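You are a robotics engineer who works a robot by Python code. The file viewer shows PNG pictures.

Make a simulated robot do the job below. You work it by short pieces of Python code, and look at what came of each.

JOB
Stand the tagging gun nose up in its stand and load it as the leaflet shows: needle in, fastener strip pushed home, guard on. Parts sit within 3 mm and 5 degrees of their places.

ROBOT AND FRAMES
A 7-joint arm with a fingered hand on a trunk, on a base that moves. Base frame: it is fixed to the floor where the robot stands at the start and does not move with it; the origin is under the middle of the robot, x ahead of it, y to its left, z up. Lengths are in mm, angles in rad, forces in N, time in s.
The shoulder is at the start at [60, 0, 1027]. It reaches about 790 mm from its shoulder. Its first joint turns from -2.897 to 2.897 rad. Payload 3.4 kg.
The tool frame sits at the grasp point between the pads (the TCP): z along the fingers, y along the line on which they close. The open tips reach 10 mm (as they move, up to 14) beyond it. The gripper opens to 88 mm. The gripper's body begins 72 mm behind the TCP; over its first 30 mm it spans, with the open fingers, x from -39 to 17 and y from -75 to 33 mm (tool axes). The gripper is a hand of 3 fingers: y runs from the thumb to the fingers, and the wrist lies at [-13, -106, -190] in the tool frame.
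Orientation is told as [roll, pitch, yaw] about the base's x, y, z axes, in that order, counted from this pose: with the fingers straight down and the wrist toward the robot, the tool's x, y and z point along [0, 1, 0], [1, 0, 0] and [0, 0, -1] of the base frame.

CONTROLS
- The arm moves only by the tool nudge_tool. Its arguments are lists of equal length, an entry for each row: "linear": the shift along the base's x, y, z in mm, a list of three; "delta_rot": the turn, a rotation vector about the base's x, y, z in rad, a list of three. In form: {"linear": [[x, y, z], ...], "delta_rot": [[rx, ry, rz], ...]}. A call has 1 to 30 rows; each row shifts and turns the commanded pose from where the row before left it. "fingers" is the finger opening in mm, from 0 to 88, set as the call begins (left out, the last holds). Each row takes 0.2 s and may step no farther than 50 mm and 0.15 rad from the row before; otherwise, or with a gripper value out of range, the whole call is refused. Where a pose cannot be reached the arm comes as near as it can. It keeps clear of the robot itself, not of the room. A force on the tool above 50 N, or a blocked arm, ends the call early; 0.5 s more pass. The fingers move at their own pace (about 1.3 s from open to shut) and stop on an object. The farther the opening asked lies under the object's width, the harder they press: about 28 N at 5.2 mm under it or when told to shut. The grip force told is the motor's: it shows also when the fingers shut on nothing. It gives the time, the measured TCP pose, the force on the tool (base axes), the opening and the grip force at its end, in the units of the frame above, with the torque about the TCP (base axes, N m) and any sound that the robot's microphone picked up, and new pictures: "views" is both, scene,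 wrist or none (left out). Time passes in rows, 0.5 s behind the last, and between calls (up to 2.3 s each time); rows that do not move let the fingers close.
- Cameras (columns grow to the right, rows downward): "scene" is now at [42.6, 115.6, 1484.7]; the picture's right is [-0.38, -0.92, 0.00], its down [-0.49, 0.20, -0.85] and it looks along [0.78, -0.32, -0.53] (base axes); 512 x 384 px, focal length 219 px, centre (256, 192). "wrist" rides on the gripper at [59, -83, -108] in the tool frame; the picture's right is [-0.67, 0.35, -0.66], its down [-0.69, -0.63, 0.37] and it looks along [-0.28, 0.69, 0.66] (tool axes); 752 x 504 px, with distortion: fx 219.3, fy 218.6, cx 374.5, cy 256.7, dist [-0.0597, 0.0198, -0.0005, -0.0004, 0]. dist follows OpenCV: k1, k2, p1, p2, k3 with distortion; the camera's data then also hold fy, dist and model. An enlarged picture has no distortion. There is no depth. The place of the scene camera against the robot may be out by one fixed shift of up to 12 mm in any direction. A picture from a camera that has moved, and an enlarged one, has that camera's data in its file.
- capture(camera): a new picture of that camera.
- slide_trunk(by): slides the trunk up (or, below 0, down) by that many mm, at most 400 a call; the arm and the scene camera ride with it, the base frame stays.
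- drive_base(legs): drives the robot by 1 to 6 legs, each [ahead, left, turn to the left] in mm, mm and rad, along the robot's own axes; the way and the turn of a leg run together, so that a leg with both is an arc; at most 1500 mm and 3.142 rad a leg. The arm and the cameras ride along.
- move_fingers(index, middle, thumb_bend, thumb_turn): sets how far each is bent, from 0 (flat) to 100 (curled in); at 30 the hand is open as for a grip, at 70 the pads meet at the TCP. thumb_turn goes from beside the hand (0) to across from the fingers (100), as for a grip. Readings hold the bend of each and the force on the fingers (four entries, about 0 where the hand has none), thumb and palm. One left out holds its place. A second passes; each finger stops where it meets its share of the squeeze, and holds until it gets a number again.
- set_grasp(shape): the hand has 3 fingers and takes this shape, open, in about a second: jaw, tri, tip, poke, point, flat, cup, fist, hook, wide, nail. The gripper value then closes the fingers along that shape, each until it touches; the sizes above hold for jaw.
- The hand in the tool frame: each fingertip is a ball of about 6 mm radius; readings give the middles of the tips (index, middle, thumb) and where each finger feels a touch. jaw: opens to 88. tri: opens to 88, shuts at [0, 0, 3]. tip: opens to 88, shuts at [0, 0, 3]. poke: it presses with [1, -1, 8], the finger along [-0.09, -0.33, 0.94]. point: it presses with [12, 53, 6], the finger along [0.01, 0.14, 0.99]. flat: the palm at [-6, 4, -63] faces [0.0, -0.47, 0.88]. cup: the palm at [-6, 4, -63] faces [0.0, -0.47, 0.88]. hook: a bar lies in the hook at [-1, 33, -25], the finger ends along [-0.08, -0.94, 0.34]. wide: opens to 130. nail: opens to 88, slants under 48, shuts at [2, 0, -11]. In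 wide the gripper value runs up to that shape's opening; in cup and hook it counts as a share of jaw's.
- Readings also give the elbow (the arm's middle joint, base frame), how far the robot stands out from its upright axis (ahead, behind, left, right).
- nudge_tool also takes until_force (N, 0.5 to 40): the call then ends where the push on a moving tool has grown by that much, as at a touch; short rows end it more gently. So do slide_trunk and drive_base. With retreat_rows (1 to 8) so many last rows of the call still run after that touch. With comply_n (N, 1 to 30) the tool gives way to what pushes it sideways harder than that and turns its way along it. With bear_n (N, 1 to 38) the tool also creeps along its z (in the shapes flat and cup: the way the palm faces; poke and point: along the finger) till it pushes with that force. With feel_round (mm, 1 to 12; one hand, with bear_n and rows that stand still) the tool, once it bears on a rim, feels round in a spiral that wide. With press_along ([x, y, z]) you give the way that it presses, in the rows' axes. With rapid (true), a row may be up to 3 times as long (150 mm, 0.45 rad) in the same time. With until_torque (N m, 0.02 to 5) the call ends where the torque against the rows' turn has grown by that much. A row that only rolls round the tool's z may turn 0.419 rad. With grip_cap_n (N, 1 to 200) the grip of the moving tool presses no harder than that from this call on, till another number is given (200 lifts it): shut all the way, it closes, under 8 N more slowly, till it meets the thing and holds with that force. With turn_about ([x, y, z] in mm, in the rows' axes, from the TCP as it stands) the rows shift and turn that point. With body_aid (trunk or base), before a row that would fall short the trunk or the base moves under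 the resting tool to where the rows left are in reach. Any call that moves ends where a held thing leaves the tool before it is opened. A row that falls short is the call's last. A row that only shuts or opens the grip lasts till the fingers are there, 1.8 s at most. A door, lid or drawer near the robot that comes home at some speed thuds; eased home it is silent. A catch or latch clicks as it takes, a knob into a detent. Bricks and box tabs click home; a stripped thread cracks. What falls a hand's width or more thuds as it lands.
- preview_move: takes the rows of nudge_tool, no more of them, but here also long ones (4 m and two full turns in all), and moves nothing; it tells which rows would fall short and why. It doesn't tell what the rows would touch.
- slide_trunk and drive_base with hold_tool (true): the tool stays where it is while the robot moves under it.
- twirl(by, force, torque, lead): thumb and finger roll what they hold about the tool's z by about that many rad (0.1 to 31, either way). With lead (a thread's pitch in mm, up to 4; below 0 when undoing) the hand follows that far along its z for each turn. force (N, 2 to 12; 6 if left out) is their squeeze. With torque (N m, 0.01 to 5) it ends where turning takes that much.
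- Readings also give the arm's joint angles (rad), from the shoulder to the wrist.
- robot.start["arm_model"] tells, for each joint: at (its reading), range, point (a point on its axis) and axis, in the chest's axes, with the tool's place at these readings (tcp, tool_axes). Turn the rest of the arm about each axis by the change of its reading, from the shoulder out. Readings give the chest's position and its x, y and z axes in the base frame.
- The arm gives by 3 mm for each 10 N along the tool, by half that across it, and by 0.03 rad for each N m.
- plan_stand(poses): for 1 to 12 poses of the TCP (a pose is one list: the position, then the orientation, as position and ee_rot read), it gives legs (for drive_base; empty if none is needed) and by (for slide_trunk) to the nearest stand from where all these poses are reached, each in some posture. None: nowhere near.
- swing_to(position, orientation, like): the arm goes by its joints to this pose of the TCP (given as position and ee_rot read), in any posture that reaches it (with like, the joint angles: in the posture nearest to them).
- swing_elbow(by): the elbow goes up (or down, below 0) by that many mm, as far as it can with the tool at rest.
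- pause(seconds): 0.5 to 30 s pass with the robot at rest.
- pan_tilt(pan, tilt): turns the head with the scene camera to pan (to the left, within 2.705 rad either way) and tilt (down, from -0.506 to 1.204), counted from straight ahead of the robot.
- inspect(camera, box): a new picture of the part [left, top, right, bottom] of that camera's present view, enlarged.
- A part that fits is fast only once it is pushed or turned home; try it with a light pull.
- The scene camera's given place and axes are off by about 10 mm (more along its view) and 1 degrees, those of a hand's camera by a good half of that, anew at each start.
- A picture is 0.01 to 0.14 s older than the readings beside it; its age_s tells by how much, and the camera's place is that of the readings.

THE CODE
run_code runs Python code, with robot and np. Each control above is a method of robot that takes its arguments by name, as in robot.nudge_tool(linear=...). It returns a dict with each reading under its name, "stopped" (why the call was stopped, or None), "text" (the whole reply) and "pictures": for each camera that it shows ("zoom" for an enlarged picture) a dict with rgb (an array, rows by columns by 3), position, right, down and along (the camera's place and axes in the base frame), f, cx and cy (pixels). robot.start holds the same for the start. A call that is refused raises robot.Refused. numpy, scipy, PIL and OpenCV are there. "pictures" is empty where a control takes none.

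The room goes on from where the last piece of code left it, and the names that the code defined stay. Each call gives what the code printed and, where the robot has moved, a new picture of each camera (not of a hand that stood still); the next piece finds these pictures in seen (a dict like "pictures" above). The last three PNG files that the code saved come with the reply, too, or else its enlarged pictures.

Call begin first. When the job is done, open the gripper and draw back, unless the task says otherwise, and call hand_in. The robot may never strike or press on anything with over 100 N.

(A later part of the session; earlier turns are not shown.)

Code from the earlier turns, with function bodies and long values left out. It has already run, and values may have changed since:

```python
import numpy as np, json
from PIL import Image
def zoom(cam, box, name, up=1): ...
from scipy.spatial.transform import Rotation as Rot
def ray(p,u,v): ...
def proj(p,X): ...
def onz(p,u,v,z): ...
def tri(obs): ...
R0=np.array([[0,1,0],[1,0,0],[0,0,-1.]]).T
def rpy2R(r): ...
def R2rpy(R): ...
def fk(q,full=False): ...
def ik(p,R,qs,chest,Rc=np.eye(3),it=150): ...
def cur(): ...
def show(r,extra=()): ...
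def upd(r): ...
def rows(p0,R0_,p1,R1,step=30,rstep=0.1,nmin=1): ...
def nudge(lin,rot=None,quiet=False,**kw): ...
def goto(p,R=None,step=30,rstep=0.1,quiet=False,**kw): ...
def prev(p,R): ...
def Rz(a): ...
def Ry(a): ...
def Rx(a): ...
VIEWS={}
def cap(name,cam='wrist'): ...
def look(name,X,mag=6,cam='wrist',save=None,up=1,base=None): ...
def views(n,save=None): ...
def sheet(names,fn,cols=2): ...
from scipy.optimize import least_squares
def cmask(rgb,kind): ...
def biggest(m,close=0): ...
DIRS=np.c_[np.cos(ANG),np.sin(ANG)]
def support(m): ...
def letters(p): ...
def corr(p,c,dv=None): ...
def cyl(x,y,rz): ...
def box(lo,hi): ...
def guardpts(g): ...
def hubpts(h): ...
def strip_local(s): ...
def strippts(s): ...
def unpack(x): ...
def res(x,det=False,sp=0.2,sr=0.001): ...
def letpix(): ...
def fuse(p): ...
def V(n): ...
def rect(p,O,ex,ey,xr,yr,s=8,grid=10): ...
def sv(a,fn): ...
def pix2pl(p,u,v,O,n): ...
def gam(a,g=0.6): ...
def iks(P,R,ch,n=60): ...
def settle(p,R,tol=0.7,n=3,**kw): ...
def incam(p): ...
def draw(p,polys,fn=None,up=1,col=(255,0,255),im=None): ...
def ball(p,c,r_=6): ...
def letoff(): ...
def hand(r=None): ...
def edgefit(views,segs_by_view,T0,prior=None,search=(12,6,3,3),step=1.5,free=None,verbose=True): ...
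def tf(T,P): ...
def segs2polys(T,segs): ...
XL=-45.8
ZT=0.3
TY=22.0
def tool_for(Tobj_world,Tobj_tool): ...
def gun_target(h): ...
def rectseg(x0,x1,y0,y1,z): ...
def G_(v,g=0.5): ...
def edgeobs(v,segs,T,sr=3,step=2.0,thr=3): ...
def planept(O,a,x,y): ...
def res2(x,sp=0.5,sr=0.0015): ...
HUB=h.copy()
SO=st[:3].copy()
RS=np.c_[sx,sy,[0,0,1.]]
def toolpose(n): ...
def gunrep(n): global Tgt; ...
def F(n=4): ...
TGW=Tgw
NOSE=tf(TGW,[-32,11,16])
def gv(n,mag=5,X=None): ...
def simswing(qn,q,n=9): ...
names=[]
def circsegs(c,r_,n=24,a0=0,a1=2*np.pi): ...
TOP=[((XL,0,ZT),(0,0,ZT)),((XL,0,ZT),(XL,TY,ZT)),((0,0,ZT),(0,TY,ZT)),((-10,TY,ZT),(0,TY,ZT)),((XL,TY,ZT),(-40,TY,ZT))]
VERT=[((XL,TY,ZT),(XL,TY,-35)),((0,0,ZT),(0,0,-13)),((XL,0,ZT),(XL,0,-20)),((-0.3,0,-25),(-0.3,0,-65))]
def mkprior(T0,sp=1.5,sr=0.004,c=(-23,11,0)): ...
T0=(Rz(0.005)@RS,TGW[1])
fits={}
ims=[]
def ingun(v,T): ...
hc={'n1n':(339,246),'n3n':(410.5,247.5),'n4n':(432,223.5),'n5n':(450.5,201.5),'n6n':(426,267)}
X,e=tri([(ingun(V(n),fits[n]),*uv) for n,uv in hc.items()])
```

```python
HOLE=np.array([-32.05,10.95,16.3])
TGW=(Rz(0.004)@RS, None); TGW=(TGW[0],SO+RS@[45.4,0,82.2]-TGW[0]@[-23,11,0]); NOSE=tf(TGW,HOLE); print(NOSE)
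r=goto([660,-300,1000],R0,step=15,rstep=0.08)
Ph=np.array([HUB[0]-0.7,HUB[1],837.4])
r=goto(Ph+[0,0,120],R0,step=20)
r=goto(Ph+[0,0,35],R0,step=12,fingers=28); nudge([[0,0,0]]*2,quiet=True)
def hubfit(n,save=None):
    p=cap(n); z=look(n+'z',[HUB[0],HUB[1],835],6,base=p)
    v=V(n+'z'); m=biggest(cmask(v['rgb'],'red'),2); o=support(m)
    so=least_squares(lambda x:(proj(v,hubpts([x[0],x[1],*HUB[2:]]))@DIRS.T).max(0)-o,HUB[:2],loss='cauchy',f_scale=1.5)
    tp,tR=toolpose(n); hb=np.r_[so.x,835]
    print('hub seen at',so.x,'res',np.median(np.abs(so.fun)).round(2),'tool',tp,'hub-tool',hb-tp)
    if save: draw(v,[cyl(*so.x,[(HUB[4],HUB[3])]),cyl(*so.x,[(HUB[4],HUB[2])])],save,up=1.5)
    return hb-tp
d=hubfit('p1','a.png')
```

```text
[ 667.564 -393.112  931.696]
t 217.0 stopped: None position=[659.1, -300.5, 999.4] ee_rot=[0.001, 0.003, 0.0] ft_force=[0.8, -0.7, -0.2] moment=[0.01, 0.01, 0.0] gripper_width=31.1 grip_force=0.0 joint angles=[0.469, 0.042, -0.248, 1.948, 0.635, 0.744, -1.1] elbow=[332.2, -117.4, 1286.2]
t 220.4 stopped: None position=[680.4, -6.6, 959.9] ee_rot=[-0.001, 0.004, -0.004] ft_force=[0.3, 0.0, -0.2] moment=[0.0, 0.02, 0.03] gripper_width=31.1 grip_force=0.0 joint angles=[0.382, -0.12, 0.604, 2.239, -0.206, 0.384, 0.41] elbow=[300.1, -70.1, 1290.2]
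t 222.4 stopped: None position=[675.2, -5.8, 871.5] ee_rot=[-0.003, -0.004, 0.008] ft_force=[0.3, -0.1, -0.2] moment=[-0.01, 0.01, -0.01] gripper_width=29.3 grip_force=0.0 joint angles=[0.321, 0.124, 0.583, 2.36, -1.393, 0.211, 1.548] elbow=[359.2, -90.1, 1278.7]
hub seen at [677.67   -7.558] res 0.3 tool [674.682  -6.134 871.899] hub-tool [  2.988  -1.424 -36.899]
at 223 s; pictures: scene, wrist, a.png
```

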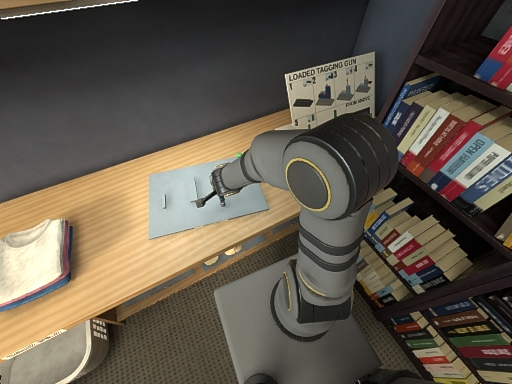

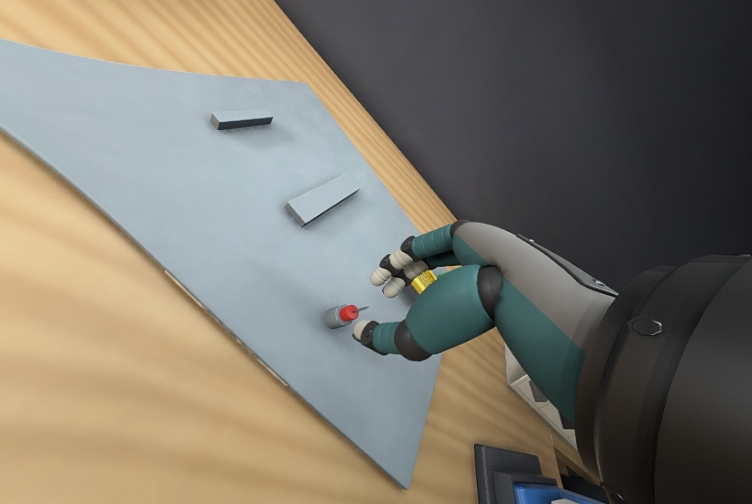

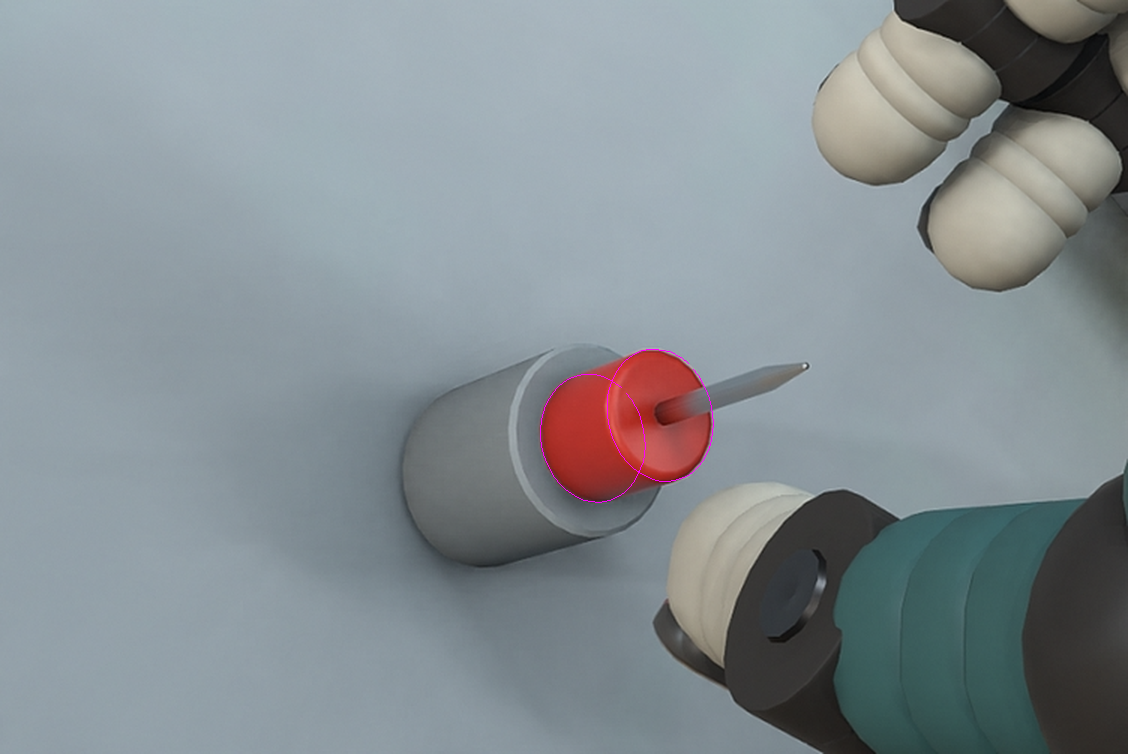

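```python
r=goto(Ph+[0,0,8],R0,step=5,until_force=4,quiet=True)
r=nudge([[0,0,0]]*2,fingers=22,quiet=True)
d=hubfit('p2')
mv=d+[-0.5,0,2.4]
r=nudge([mv/4]*4+[[0,0,0]],until_force=4)
d=hubfit('p3','a.png'); hand()
```

```text
hub seen at [678.814  -7.046] res 0.49 tool [677.693  -7.017 844.219] hub-tool [ 1.121 -0.03  -9.219]
t 227.2 stopped: None position=[677.9, -8.8, 836.1] ee_rot=[0.006, 0.0, -0.001] ft_force=[0.0, 0.3, 0.3] moment=[0.01, 0.0, 0.03] gripper_width=21.7 grip_force=0.0
hub seen at [678.295  -7.87 ] res 0.45 tool [677.703  -9.473 836.941] hub-tool [ 0.592  1.603 -1.941]
  tips [[7.7, 17.4, 3.0], [-6.8, 17.2, 2.9], [0.1, -18.5, 2.2]] forces [0.0, 0.1, 0.1, 0.0, 0.1, 0.0] bend [60.0, 60.0, 60.0, 100.0]
at 227 s; pictures: scene, wrist, a.png
```

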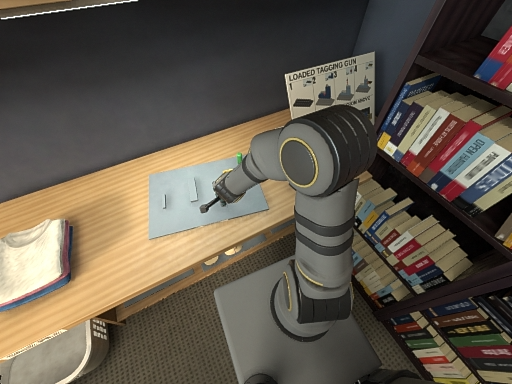

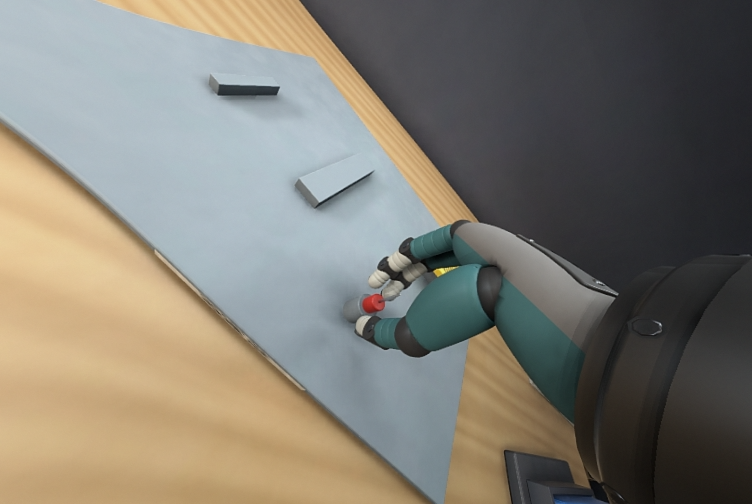

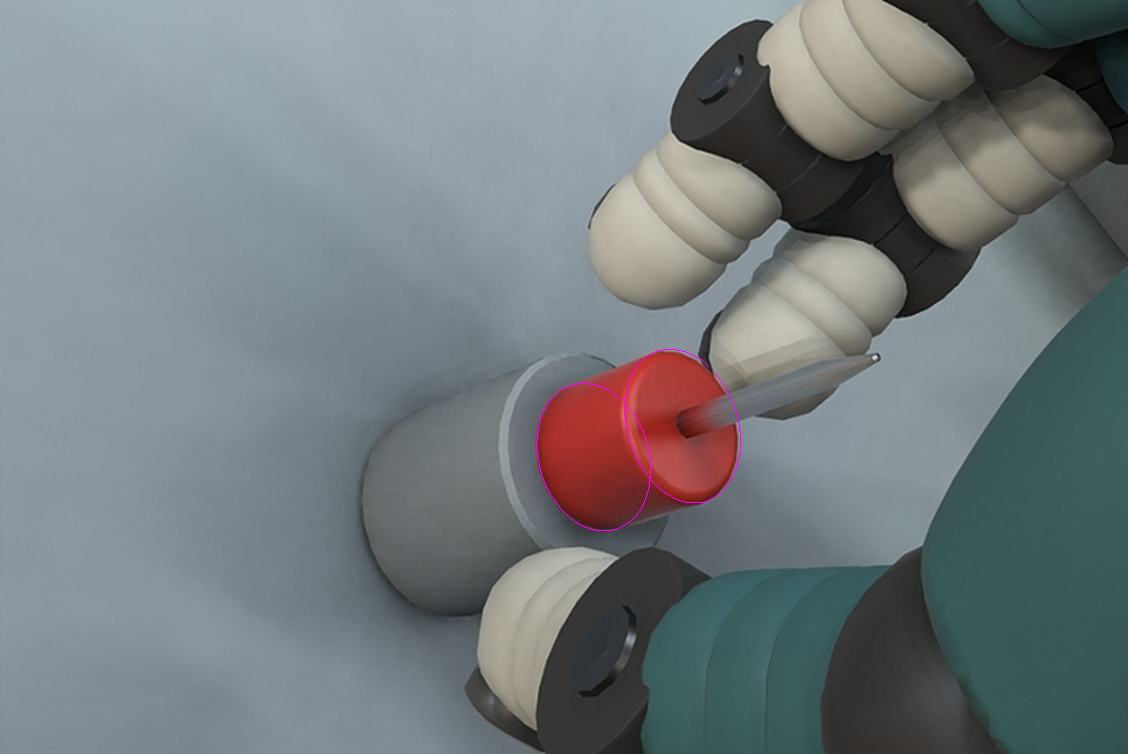

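```python
for i in range(4):
    mv=d+[-0.6,0,2.5]
    if np.abs(mv).max()<0.6: break
    r=nudge([mv*0.8,[0,0,0]],quiet=True)
    d=hubfit('p4')
pt=incam(VIEWS['p4z'])
draw(pt,[ball(pt,c,6) for c in [[7.3,17.3,3],[-6.9,17.3,3],[0,-18.3,2.5]]],'a.png',up=1.5); hand()
```

```text
hub seen at [678.825  -6.679] res 0.41 tool [677.936  -6.499 837.88 ] hub-tool [ 0.889 -0.18  -2.88 ]
  tips [[7.7, 17.4, 3.0], [-6.8, 17.2, 2.9], [0.1, -18.5, 2.2]] forces [0.0, 0.1, 0.1, 0.0, 0.0, 0.0] bend [60.0, 60.0, 60.0, 100.0]
at 228 s; pictures: scene, wrist, a.png
```

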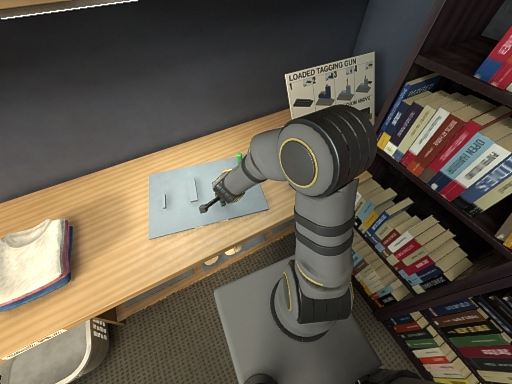

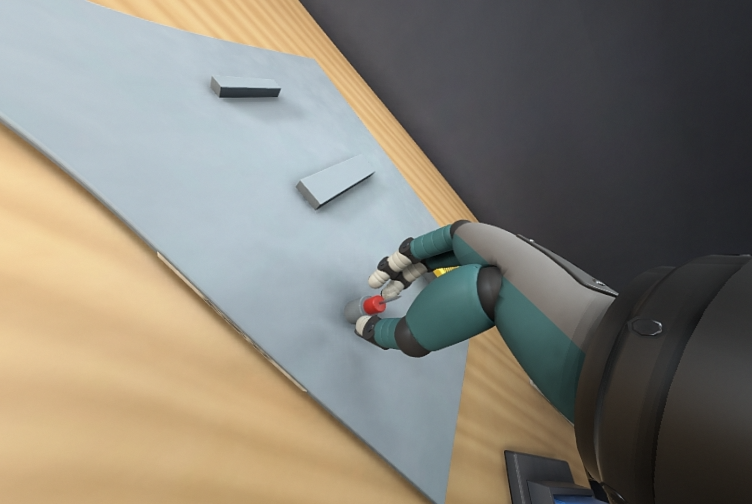

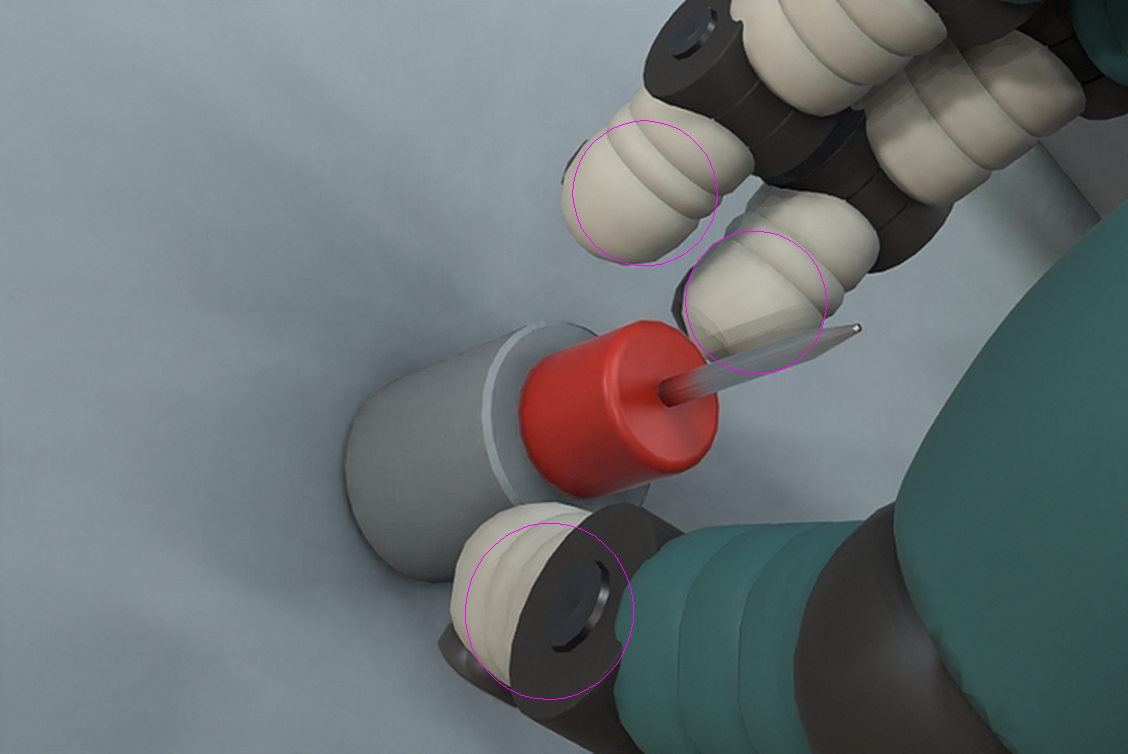

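```python
r=nudge([[0,0,0]]*8,fingers=0,grip_cap_n=7); hand(); print(r.get('mean force'))
d=hubfit('p5','a.png')
```

```text
t 230.0 stopped: None position=[677.5, -6.9, 837.7] ee_rot=[0.006, 0.0, 0.0] ft_force=[-1.1, 0.4, 0.5] moment=[-0.01, 0.04, 0.01] gripper_width=4.3 grip_force=6.2
   >> touch: [[3.7, 4.2, 5.1], [-5.3, 4.8, 2.9], [-0.2, -4.9, 2.2]]
  tips [[7.5, 7.5, 3.8], [-8.0, 7.7, 2.4], [0.2, -8.4, 1.9]] forces [2.4, 3.5, 0.0, 0.0, 5.5, 0.0] bend [68.0, 68.0, 67.0, 100.0]
   touch [[3.7, 4.2, 5.1], [-5.3, 4.8, 2.9], [-0.2, -4.9, 2.2]]
[-0.01, 0.04, 0.4]
hub seen at [679.416  -6.955] res 2.0 tool [678.062  -6.588 838.044] hub-tool [ 1.355 -0.367 -3.044]
at 230 s; pictures: scene, wrist, a.png
```

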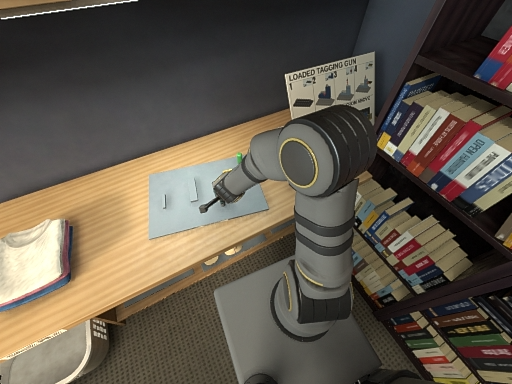

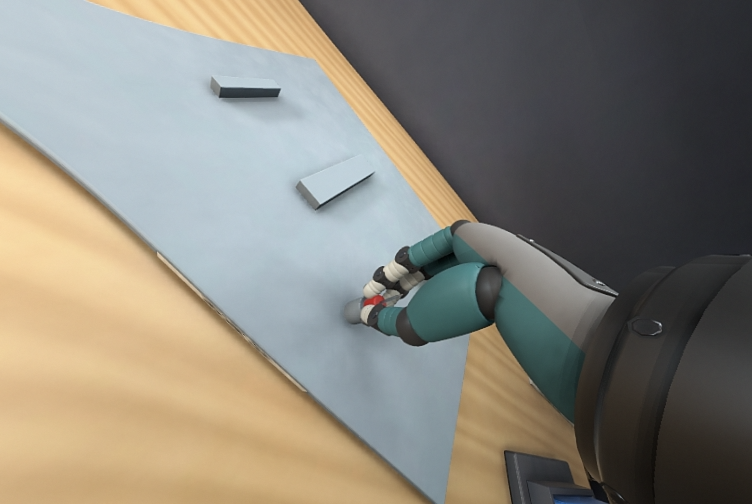

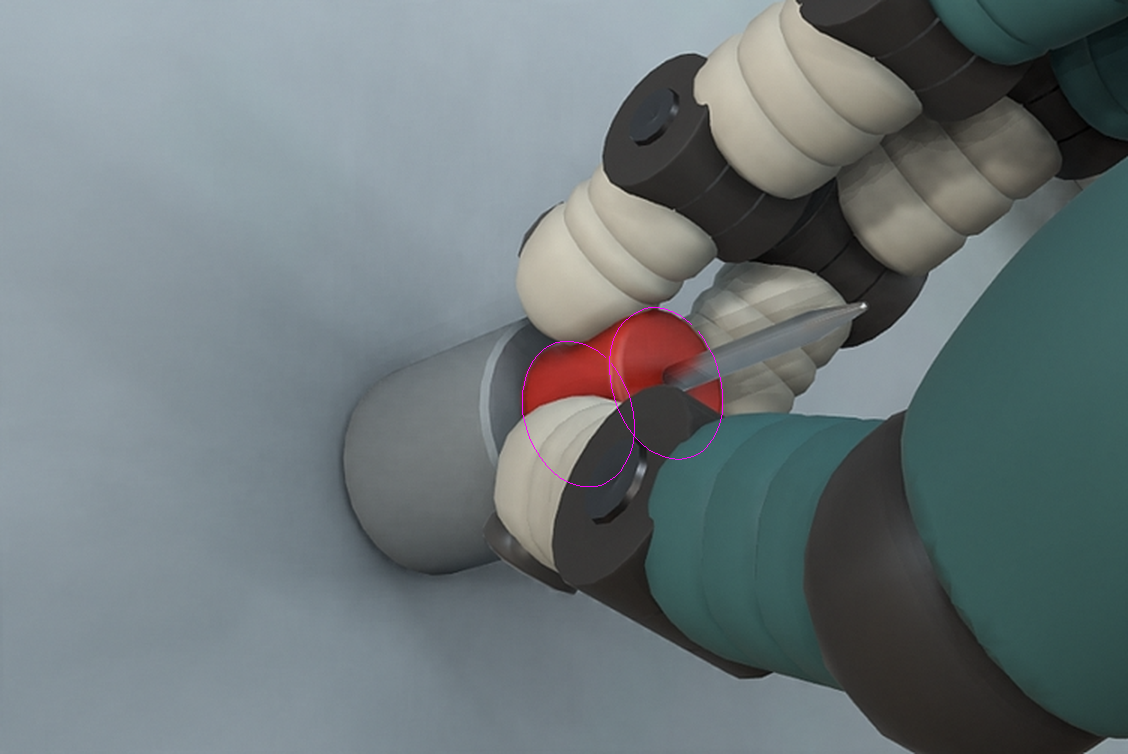

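```python
r=nudge([[0,0,2]]*10,until_force=4); hand()
r=nudge([[0,0,3]]*4+[[0,0,0]]*2); hand()
p=cap('p6'); z=look('p6z',cur()[0]+[0,0,-5],6,base=p,save='a.png',up=1.5)
z=look('p6s',cur()[0],6,cam='scene',save='b.png',up=2)
```

```text
t 232.6 stopped: None position=[678.6, -6.4, 858.5] ee_rot=[0.006, 0.0, 0.0] ft_force=[-0.8, -0.4, -0.2] moment=[0.01, -0.02, 0.02] gripper_width=5.8 grip_force=6.8
   >> touch: [[3.6, 3.9, 3.3], [-4.7, 5.2, 3.2], [0.3, -4.9, 2.2]]
  tips [[6.9, 7.4, 3.1], [-8.0, 7.7, 2.4], [0.1, -10.0, 2.1]] forces [2.8, 4.3, 0.1, 0.0, 6.0, 0.0] bend [70.0, 68.0, 67.0, 100.0]
   touch [[3.6, 3.9, 3.3], [-4.7, 5.2, 3.2], [0.3, -4.9, 2.2]]
t 233.8 stopped: None position=[677.1, -7.1, 870.6] ee_rot=[0.006, 0.0, 0.0] ft_force=[0.1, 0.0, -0.4] moment=[0.02, 0.0, -0.02] gripper_width=5.8 grip_force=7.1
   >> touch: [[3.6, 3.7, 2.7], [-5.6, 4.5, 3.2], [-0.2, -4.8, 2.1]]
  tips [[6.9, 7.4, 3.1], [-8.0, 7.7, 2.4], [0.1, -10.0, 2.1]] forces [2.8, 4.3, 0.1, 0.0, 6.0, 0.2] bend [70.0, 68.0, 67.0, 100.0]
   touch [[3.6, 3.7, 2.7], [-5.6, 4.5, 3.2], [-0.2, -4.8, 2.1]]
at 234 s; pictures: scene, wrist, a.png, b.png
```

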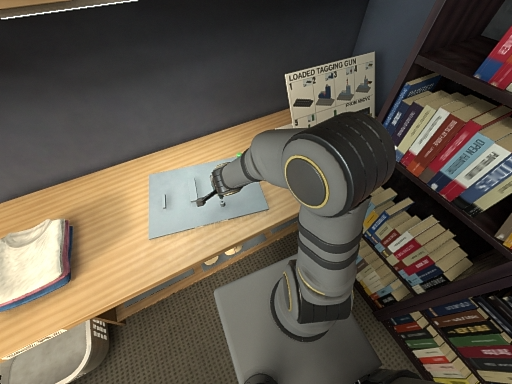

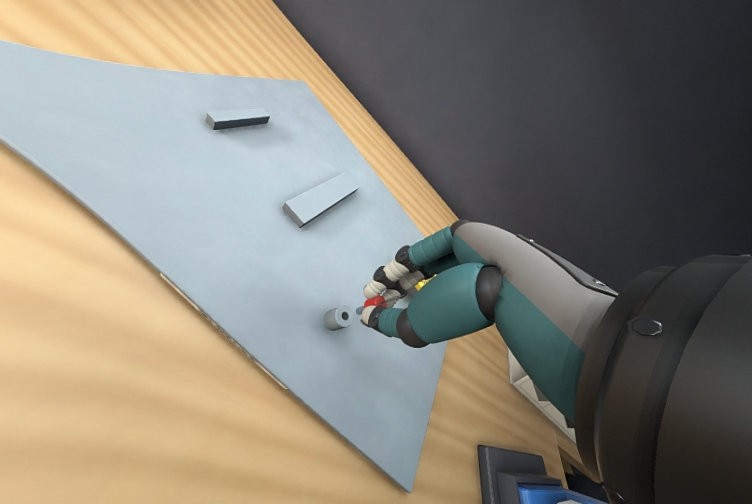

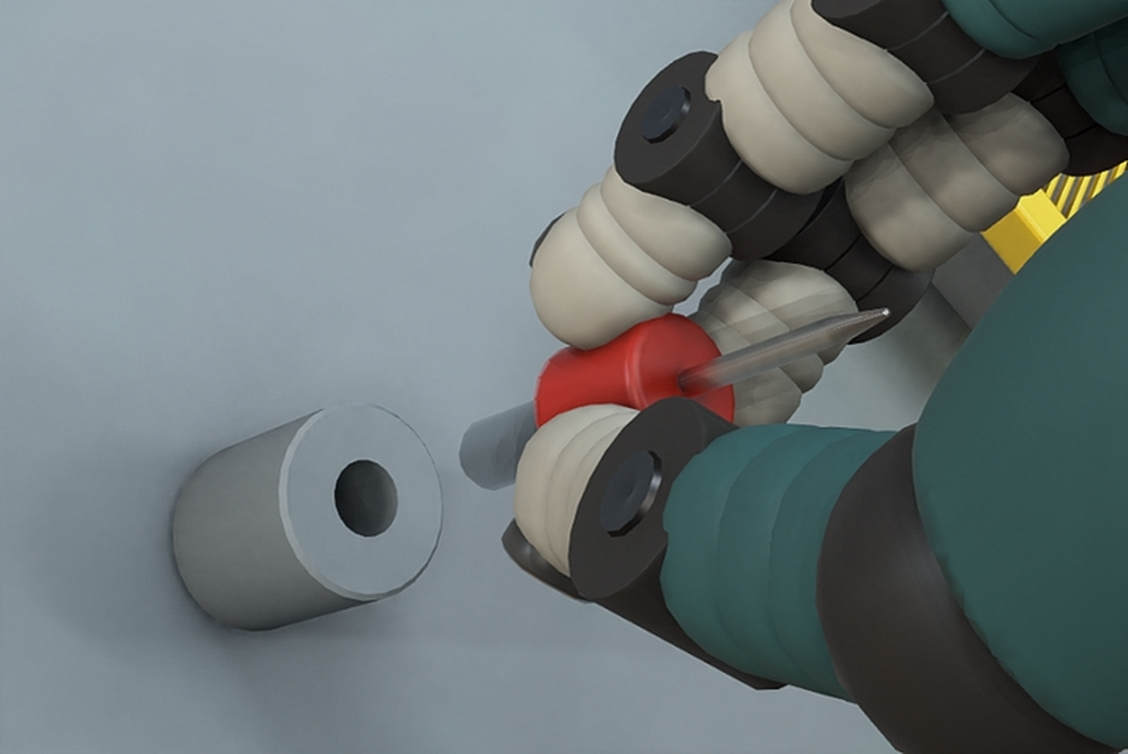

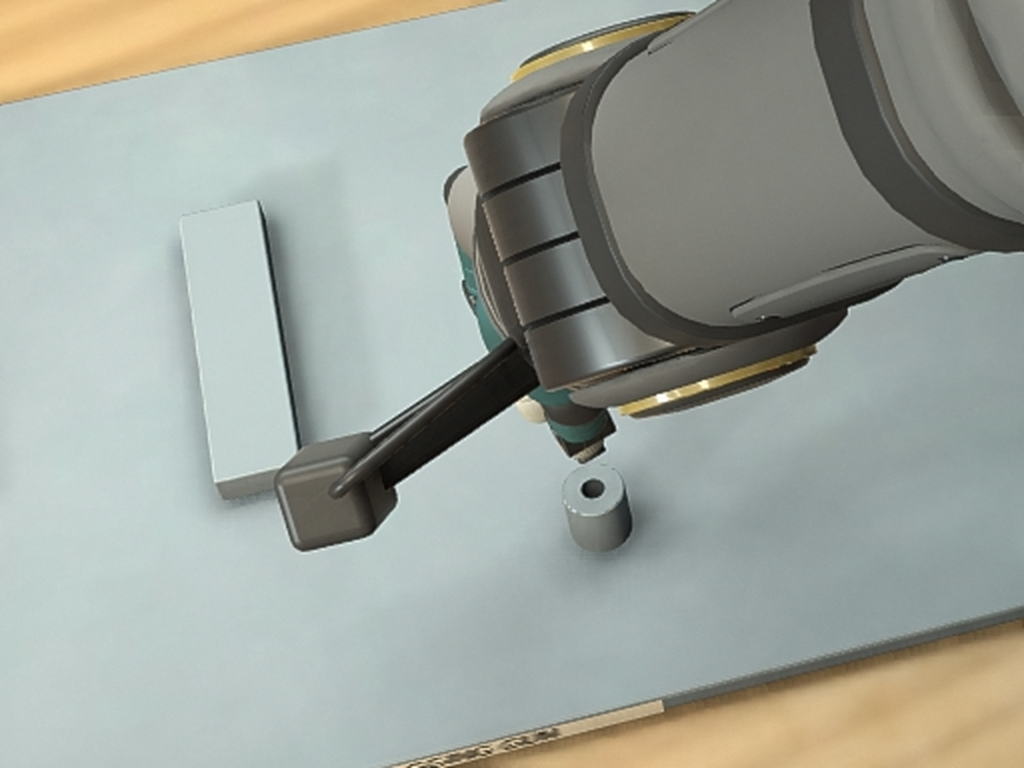

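```python
def zon(v,uv,xy):
    o,d=ray(v,*uv); t=((np.array(xy)-o[:2])@d[:2])/(d[:2]@d[:2]); return o+d*t
for n,uv in [('p1z',(806/1.5,366/1.5)),('p3z',(877/1.5,357/1.5)),('p4z',(858/1.5,328/1.5))]:
    v=V(n); 
    hb={'p1z':(677.67,-7.558),'p3z':(678.295,-7.87),'p4z':(678.825,-6.679)}[n]
    print(n,zon(v,uv,hb))
pt=incam(VIEWS['p6z'])
print('tip',zon(pt,(886/1.5,312/1.5),(-0.4,1.3)),'hubtop',zon(pt,(688/1.5,382/1.5),(-0.4,1.3)),'shank end',zon(pt,(488/1.5,455/1.5),(-0.4,1.3)))
r=goto([678,-30,990],R0,step=15)
RN=Rz(0.9)@R0
prev(NOSE+[0,0,40],RN)
r=goto([665,-300,990],Rz(0.5)@R0,step=15,rstep=0.06)
r=goto(NOSE+[0,0,50],RN,step=12,rstep=0.06)
r=goto(NOSE+[0,0,34],RN,step=5,until_force=3); nudge([[0,0,0]]*2,quiet=True); hand()
p=cap('q1'); z=look('q1z',cur()[0]+[0,0,-15],6,base=p,save='a.png',up=1.5)
z=look('q1s',NOSE+[0,0,10],6,cam='scene',save='b.png',up=2)
```

```text
p1z [677.648  -7.586 858.448]
p3z [678.266  -7.909 858.344]
p4z [678.798  -6.713 858.388]
tip [ -0.369   1.324 -21.94 ] hubtop [-0.541  1.189 -1.268] shank end [-0.896  0.906 24.375]
t 236.1 stopped: None position=[678.3, -29.8, 990.8] ee_rot=[-0.003, 0.0, 0.001] ft_force=[0.3, -0.3, 0.3] moment=[-0.03, -0.01, -0.02] gripper_width=5.8 grip_force=7.2 joint angles=[0.342, -0.197, 0.471, 2.208, -0.005, 0.471, 0.154] elbow=[282.1, -67.7, 1286.2]
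   >> touch: [[3.6, 3.7, 2.7], [-4.8, 4.6, 2.5], [-1.2, -5.1, 1.8]]
every row is in reach
fingertips at the last pose, as now bent (base frame): [[667.0, -383.0, 969.0], [679.0, -392.0, 969.0], [662.0, -400.0, 970.0]]
t 240.4 stopped: None position=[664.2, -299.1, 990.8] ee_rot=[0.004, -0.002, 0.492] ft_force=[0.5, -0.4, 0.1] moment=[0.02, 0.03, -0.01] gripper_width=4.8 grip_force=7.4 joint angles=[0.464, 0.244, -0.342, 1.747, 0.803, 1.107, -1.635] elbow=[376.6, -139.4, 1271.2]
   >> touch: [[4.0, 4.1, 3.3], [-4.7, 5.4, 4.2], [-0.1, -4.7, 2.5]]
t 243.1 stopped: None position=[667.6, -394.3, 982.6] ee_rot=[0.0, 0.001, 0.901] ft_force=[0.3, -0.5, -0.5] moment=[-0.02, -0.01, -0.02] gripper_width=4.7 grip_force=7.7 joint angles=[0.723, 0.721, -0.3, 1.073, 0.806, 1.6, -1.946] elbow=[434.4, -229.9, 1198.6]
   >> touch: [[4.4, 4.5, 2.5], [-5.5, 4.0, 3.6], [-0.5, -5.7, 2.9]]
t 244.5 stopped: None position=[666.9, -392.8, 966.2] ee_rot=[0.0, 0.001, 0.901] ft_force=[-0.2, 0.4, -0.3] moment=[0.01, -0.01, 0.01] gripper_width=4.7 grip_force=7.4 joint angles=[0.723, 0.731, -0.295, 1.108, 0.806, 1.564, -1.972] elbow=[439.2, -229.2, 1197.3]
   >> touch: [[3.7, 3.8, 2.8], [-5.0, 5.0, 4.2], [-1.0, -4.9, 3.1]]
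  tips [[7.8, 6.3, 3.6], [-7.6, 8.6, 3.4], [0.1, -10.0, 2.1]] forces [2.4, 4.7, 0.0, 0.0, 5.8, 0.0] bend [70.0, 68.0, 68.0, 100.0]
   touch [[4.1, 3.6, 3.3], [-4.7, 4.4, 3.7], [-0.5, -4.9, 3.0]]
at 245 s; pictures: scene, wrist, a.png, b.png
```

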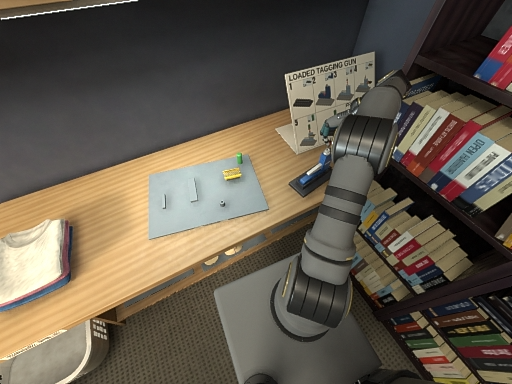

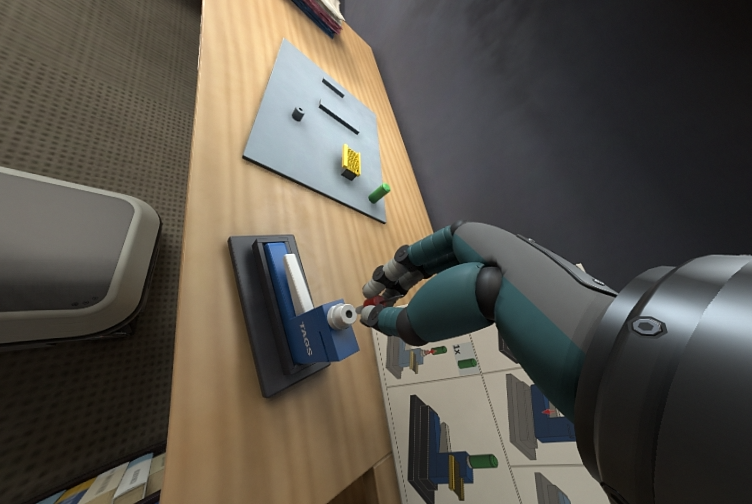

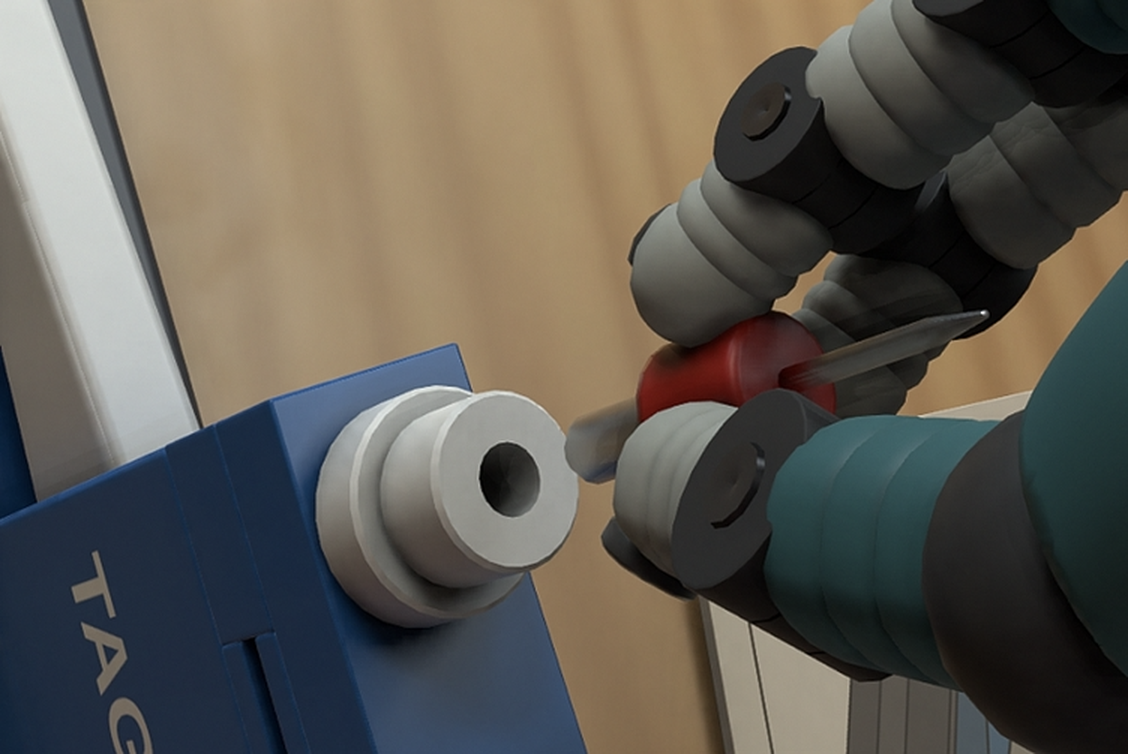

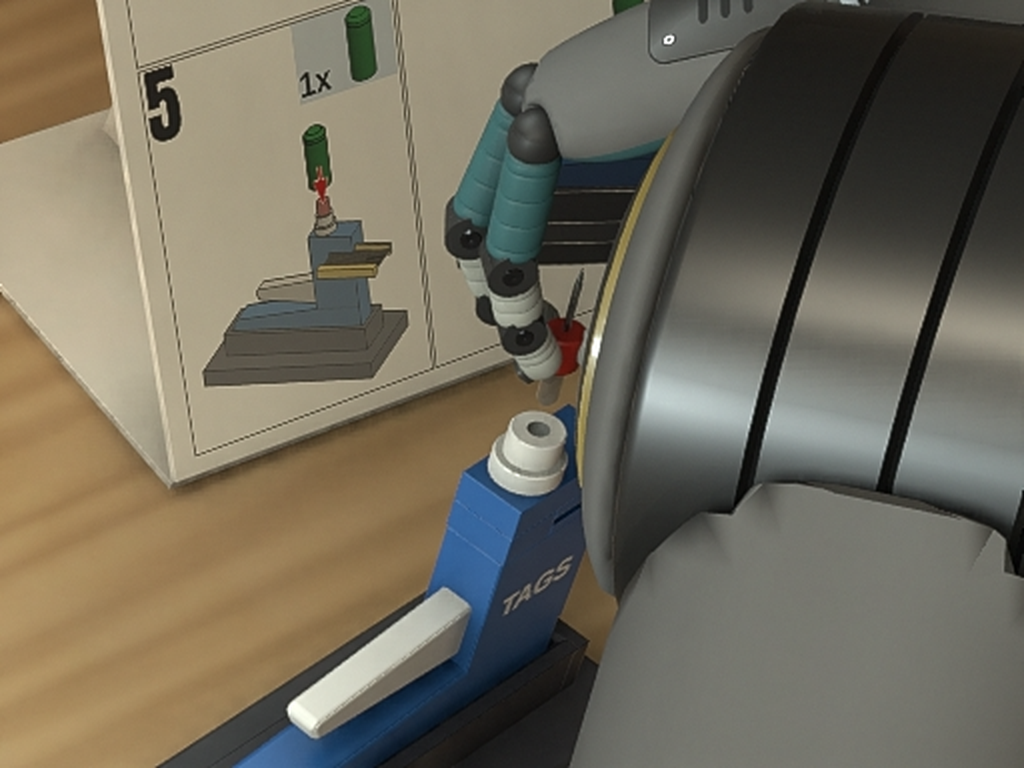

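```python
def setcam(v,T_seen,T_true):
    # move camera so that an object seen at T_seen is at T_true
    D=T_true[0]@T_seen[0].T; q=dict(v); q['position']=D@(v['position']-T_seen[1])+T_true[1]
    for k in ('right','down','along'): q[k]=D@v[k]
    return q
NOSESEG=circsegs(HOLE,3.3,12)
def regw(n,segs=None,search=(10,5,3,2)):
    v=V(n); T=edgefit([G_(v,0.7)],[segs or (NOSESEG*3+TOP[:2]+[((XL,TY,ZT),(XL,TY,-35)),((XL,0,ZT),(XL,0,-20))])],TGW,prior=mkprior(TGW,0.7,0.002,HOLE),search=search,step=1,verbose=False)
    print(' wrist reg shift',tf(T,HOLE)-NOSE)
    return setcam(v,T,TGW)
def regs(n,uv,X=None):
    X=NOSE if X is None else X
    v=dict(VIEWS[n]); o,d=ray(v,*uv); e=(X-o)/np.linalg.norm(X-o); D=Rot.from_rotvec(np.cross(d,e)).as_matrix()
    for k in ('right','down','along'): v[k]=D@v[k]
    return v
def crop(v,X,w,up,fn=None,polys=(),g=0.75):
    u,vv=proj(v,X)[0]; l,t=int(u-w/2),int(vv-w/2)
    q=dict(v); q['rgb']=gam(np.array(Image.fromarray(v['rgb']).crop((l,t,l+w,t+w)).resize((w*up,w*up),Image.BICUBIC)),g)
    q['f']=v['f']*up; q['cx']=(v['cx']-l)*up; q['cy']=(v['cy']-t)*up
    if 'fy' in v: q['fy']=v['fy']*up
    I=draw(q,polys)
    if fn: I.save(fn)
    return q,np.array(I)
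vw=regw('q1z'); vs=regs('q1s',(539.5/2,429.5/2))
ring=lambda c,r_: np.array([c+r_*np.array([np.cos(t),np.sin(t),0]) for t in np.linspace(0,2*np.pi,33)])
pl=[ring(NOSE,3.3),np.array([NOSE,NOSE+[0,0,60]])]
cw,a=crop(vw,NOSE+[0,0,25],380,2,polys=pl); cs,b=crop(vs,NOSE+[0,0,25],126,6,polys=pl)
sv(np.hstack([a[:756],b]),'a.png')
```

```text
wrist reg shift [ 0.011 -0.31  -1.321]
at 245 s; pictures: a.png
```

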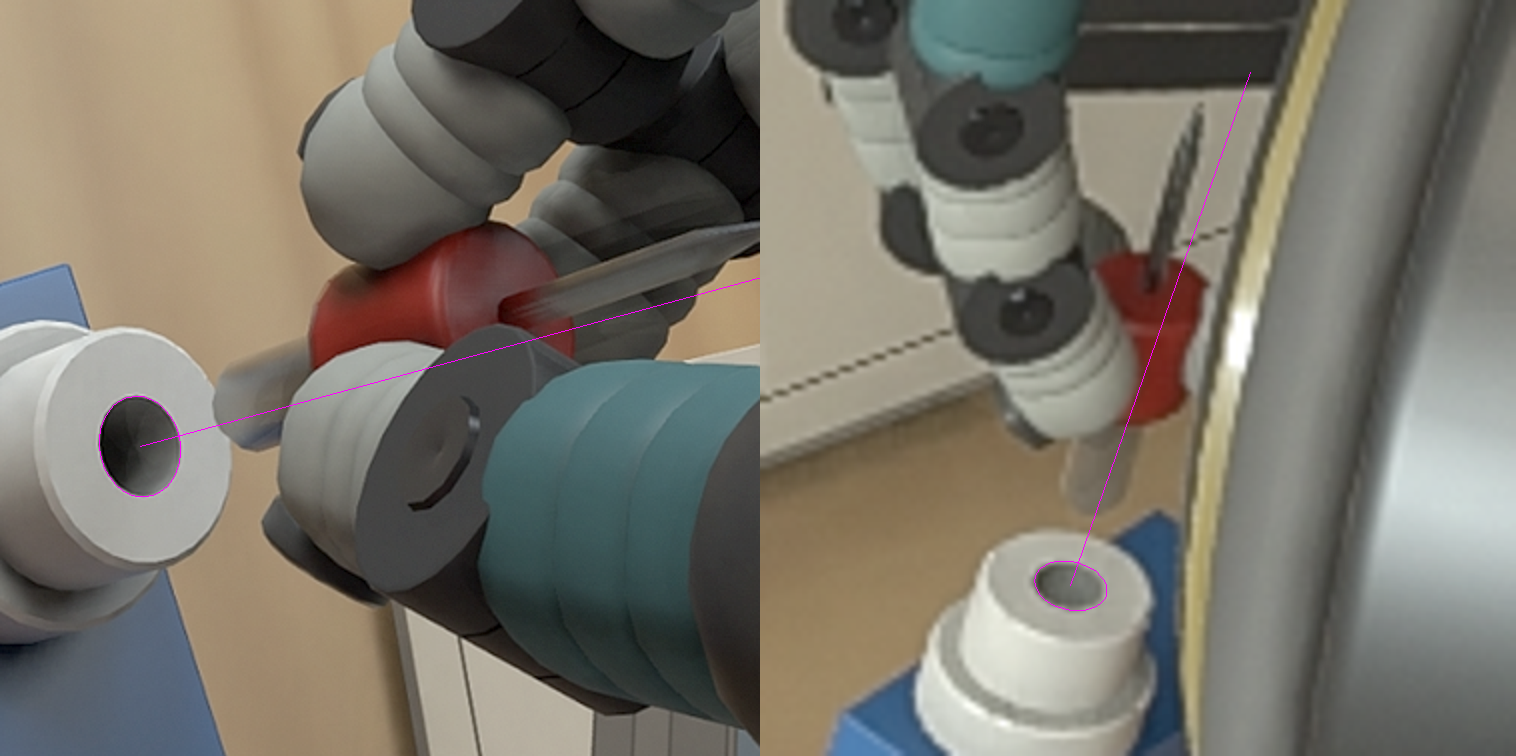

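```python
E,e1=tri([(cw,250,405),(cs,333,491)]); H,e2=tri([(cw,516,313),(cs,393,285)]); Tp,e3=tri([(vw,986/1.5,314/1.5),(cs,441,103)])
print(E-NOSE,e1,H-NOSE,e2,Tp-NOSE,e3)
def camtool(v):
    Rc=np.c_[v['right'],v['down'],v['along']]; t0=incam(v); Rl=np.c_[t0['right'],t0['down'],t0['along']]
    R=Rc@Rl.T; return v['position']-R@t0['position'],R
tp,tR=camtool(vw); print(tp-NOSE,R2rpy(tR))
print('in tool',(np.array([E,H,Tp])-tp)@tR)
```

```text
[ 0.503  0.767 11.599] [0.04, 0.04] [ 0.888  1.874 36.326] [0.13, 0.13] [ 1.642  2.706 56.239] [0.09, 0.09]
[ 0.19   1.179 35.141] [-0.021  0.027  0.871]
in tool [[ -0.001   0.533  23.541]
 [ -0.112   0.947  -1.21 ]
 [ -0.58    1.522 -21.14 ]]
at 245 s; pictures: none, as the robot has not moved
```

```python
def regw(n,segs=None,search=(12,6,3,2),X=None):
    X=HOLE if X is None else X
    v=V(n); T=edgefit([G_(v,0.7)],[segs or NOSESEG],TGW,prior=lambda R,t: np.r_[(R@X+t-tf(TGW,X))/1.0, Rot.from_matrix(R@TGW[0].T).as_rotvec()/1e-4],search=search,step=1,verbose=False)
    # keep only the part of the shift across the line of sight
    sh=tf(T,X)-tf(TGW,X); u=tf(TGW,X)-v['position']; u/=np.linalg.norm(u); sh=sh-u*(sh@u)
    print(' wrist reg shift',sh)
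    q=dict(v); q['position']=v['position']-sh
    return q
def repose(c,v):
    q=dict(c)
    for k in ('position','right','down','along'): q[k]=v[k]
    return q
vw=regw('q1z'); cw2=repose(cw,vw)
E,e1=tri([(cw2,250,405),(cs,333,491)]); H,e2=tri([(cw2,516,313),(cs,393,285)]); Tp,e3=tri([(vw,986/1.5,314/1.5),(cs,441,103)])
print(E-NOSE,e1,H-NOSE,e2,Tp-NOSE,e3)
tp,tR=camtool(vw); print(tp-NOSE,R2rpy(tR))
NT_=(np.array([E,H,Tp])-tp)@tR; print('in tool',NT_)
draw(vw,segs2polys(TGW,NOSESEG+TOP+VERT+circsegs(HOLE,7.5)),'a.png',up=1.5)
```

```text
wrist reg shift [-0.592 -0.413 -0.506]
[ 0.82   0.42  11.177] [0.06, 0.06] [ 1.863  0.854 35.163] [0.1, 0.1] [ 3.146  1.181 54.635] [0.05, 0.05]
[ 0.769  0.086 34.346] [0.    0.001 0.902]
in tool [[  0.167   0.315  23.169]
 [ -0.382   1.28   -0.818]
 [ -1.184   2.315 -20.291]]
at 245 s; pictures: a.png
```

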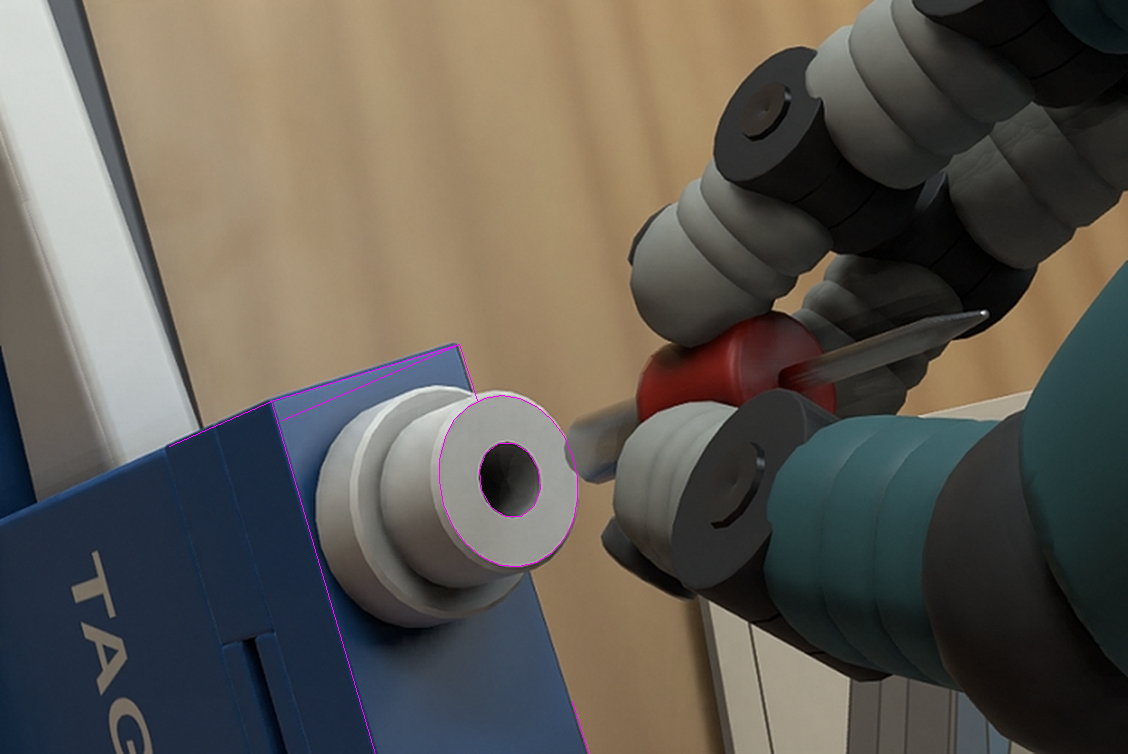

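```python
tp,tR=cur()
rv=np.array([0.012,-0.035,0.]); e=NOSE+[0,0,2.5]-E
r=nudge([e/4]*4+[[0,0,0]]*2,[rv/4]*4+[[0,0,0]]*2,turn_about=[float(x) for x in tR@NT_[0]])
def holepix(n,guess):
    v=regs(n,guess); T=edgefit([G_(v,0.8)],[NOSESEG],TGW,prior=lambda R,t: np.r_[(R@HOLE+t-NOSE)/3.0, Rot.from_matrix(R@TGW[0].T).as_rotvec()/1e-4],search=(4,3,2),step=1,verbose=False)
    return proj(v,tf(T,HOLE))[0]
def nlook(n):
    global vw,vs,cw,cs
    p=cap(n); z=look(n+'z',cur()[0]+[0,0,-15],6,base=p)
    z=look(n+'s',NOSE+[0,0,10],6,cam='scene')
    vw=regw(n+'z')
    v0=VIEWS[n+'s']; q=repose(v0,vs); guess=proj(q,NOSE)[0]
    try:
        uv=holepix(n+'s',guess); 
    except Exception as ex:
        uv=guess; print(ex)
    print(' scene hole',guess,uv); vs=regs(n+'s',uv)
    tp,tR=camtool(vw); P=NT_@tR.T+tp; print(' predicted end,hub,tip',P-NOSE)
    pl=[ring(NOSE,3.3),np.array([NOSE,NOSE+[0,0,60]]),ring(P[0],3.0),P[1:2],P[2:3]]
    cw,a=crop(vw,NOSE+[0,0,20],380,2,polys=pl); cs,b=crop(vs,NOSE+[0,0,20],126,6,polys=pl)
    sv(np.hstack([a[:756],b]),'a.png'); return P
P=nlook('q2')
```

```text
t 246.3 stopped: None position=[667.1, -392.7, 954.3] ee_rot=[-0.021, -0.029, 0.904] ft_force=[-0.3, -0.3, 0.6] moment=[0.0, -0.01, 0.0] gripper_width=4.7 grip_force=7.3
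   >> touch: [[4.6, 4.1, 2.2], [-4.6, 4.8, 4.0], [0.5, -5.6, 3.3]]
 wrist reg shift [-0.418 -0.551 -0.468]
 scene hole [269.771 214.629] [269.196 214.692]
 predicted end,hub,tip [[ 0.439  1.225  0.984]
 [ 0.625  1.395 24.995]
 [ 1.212  1.509 44.503]]
at 246 s; pictures: scene, wrist, a.png
```

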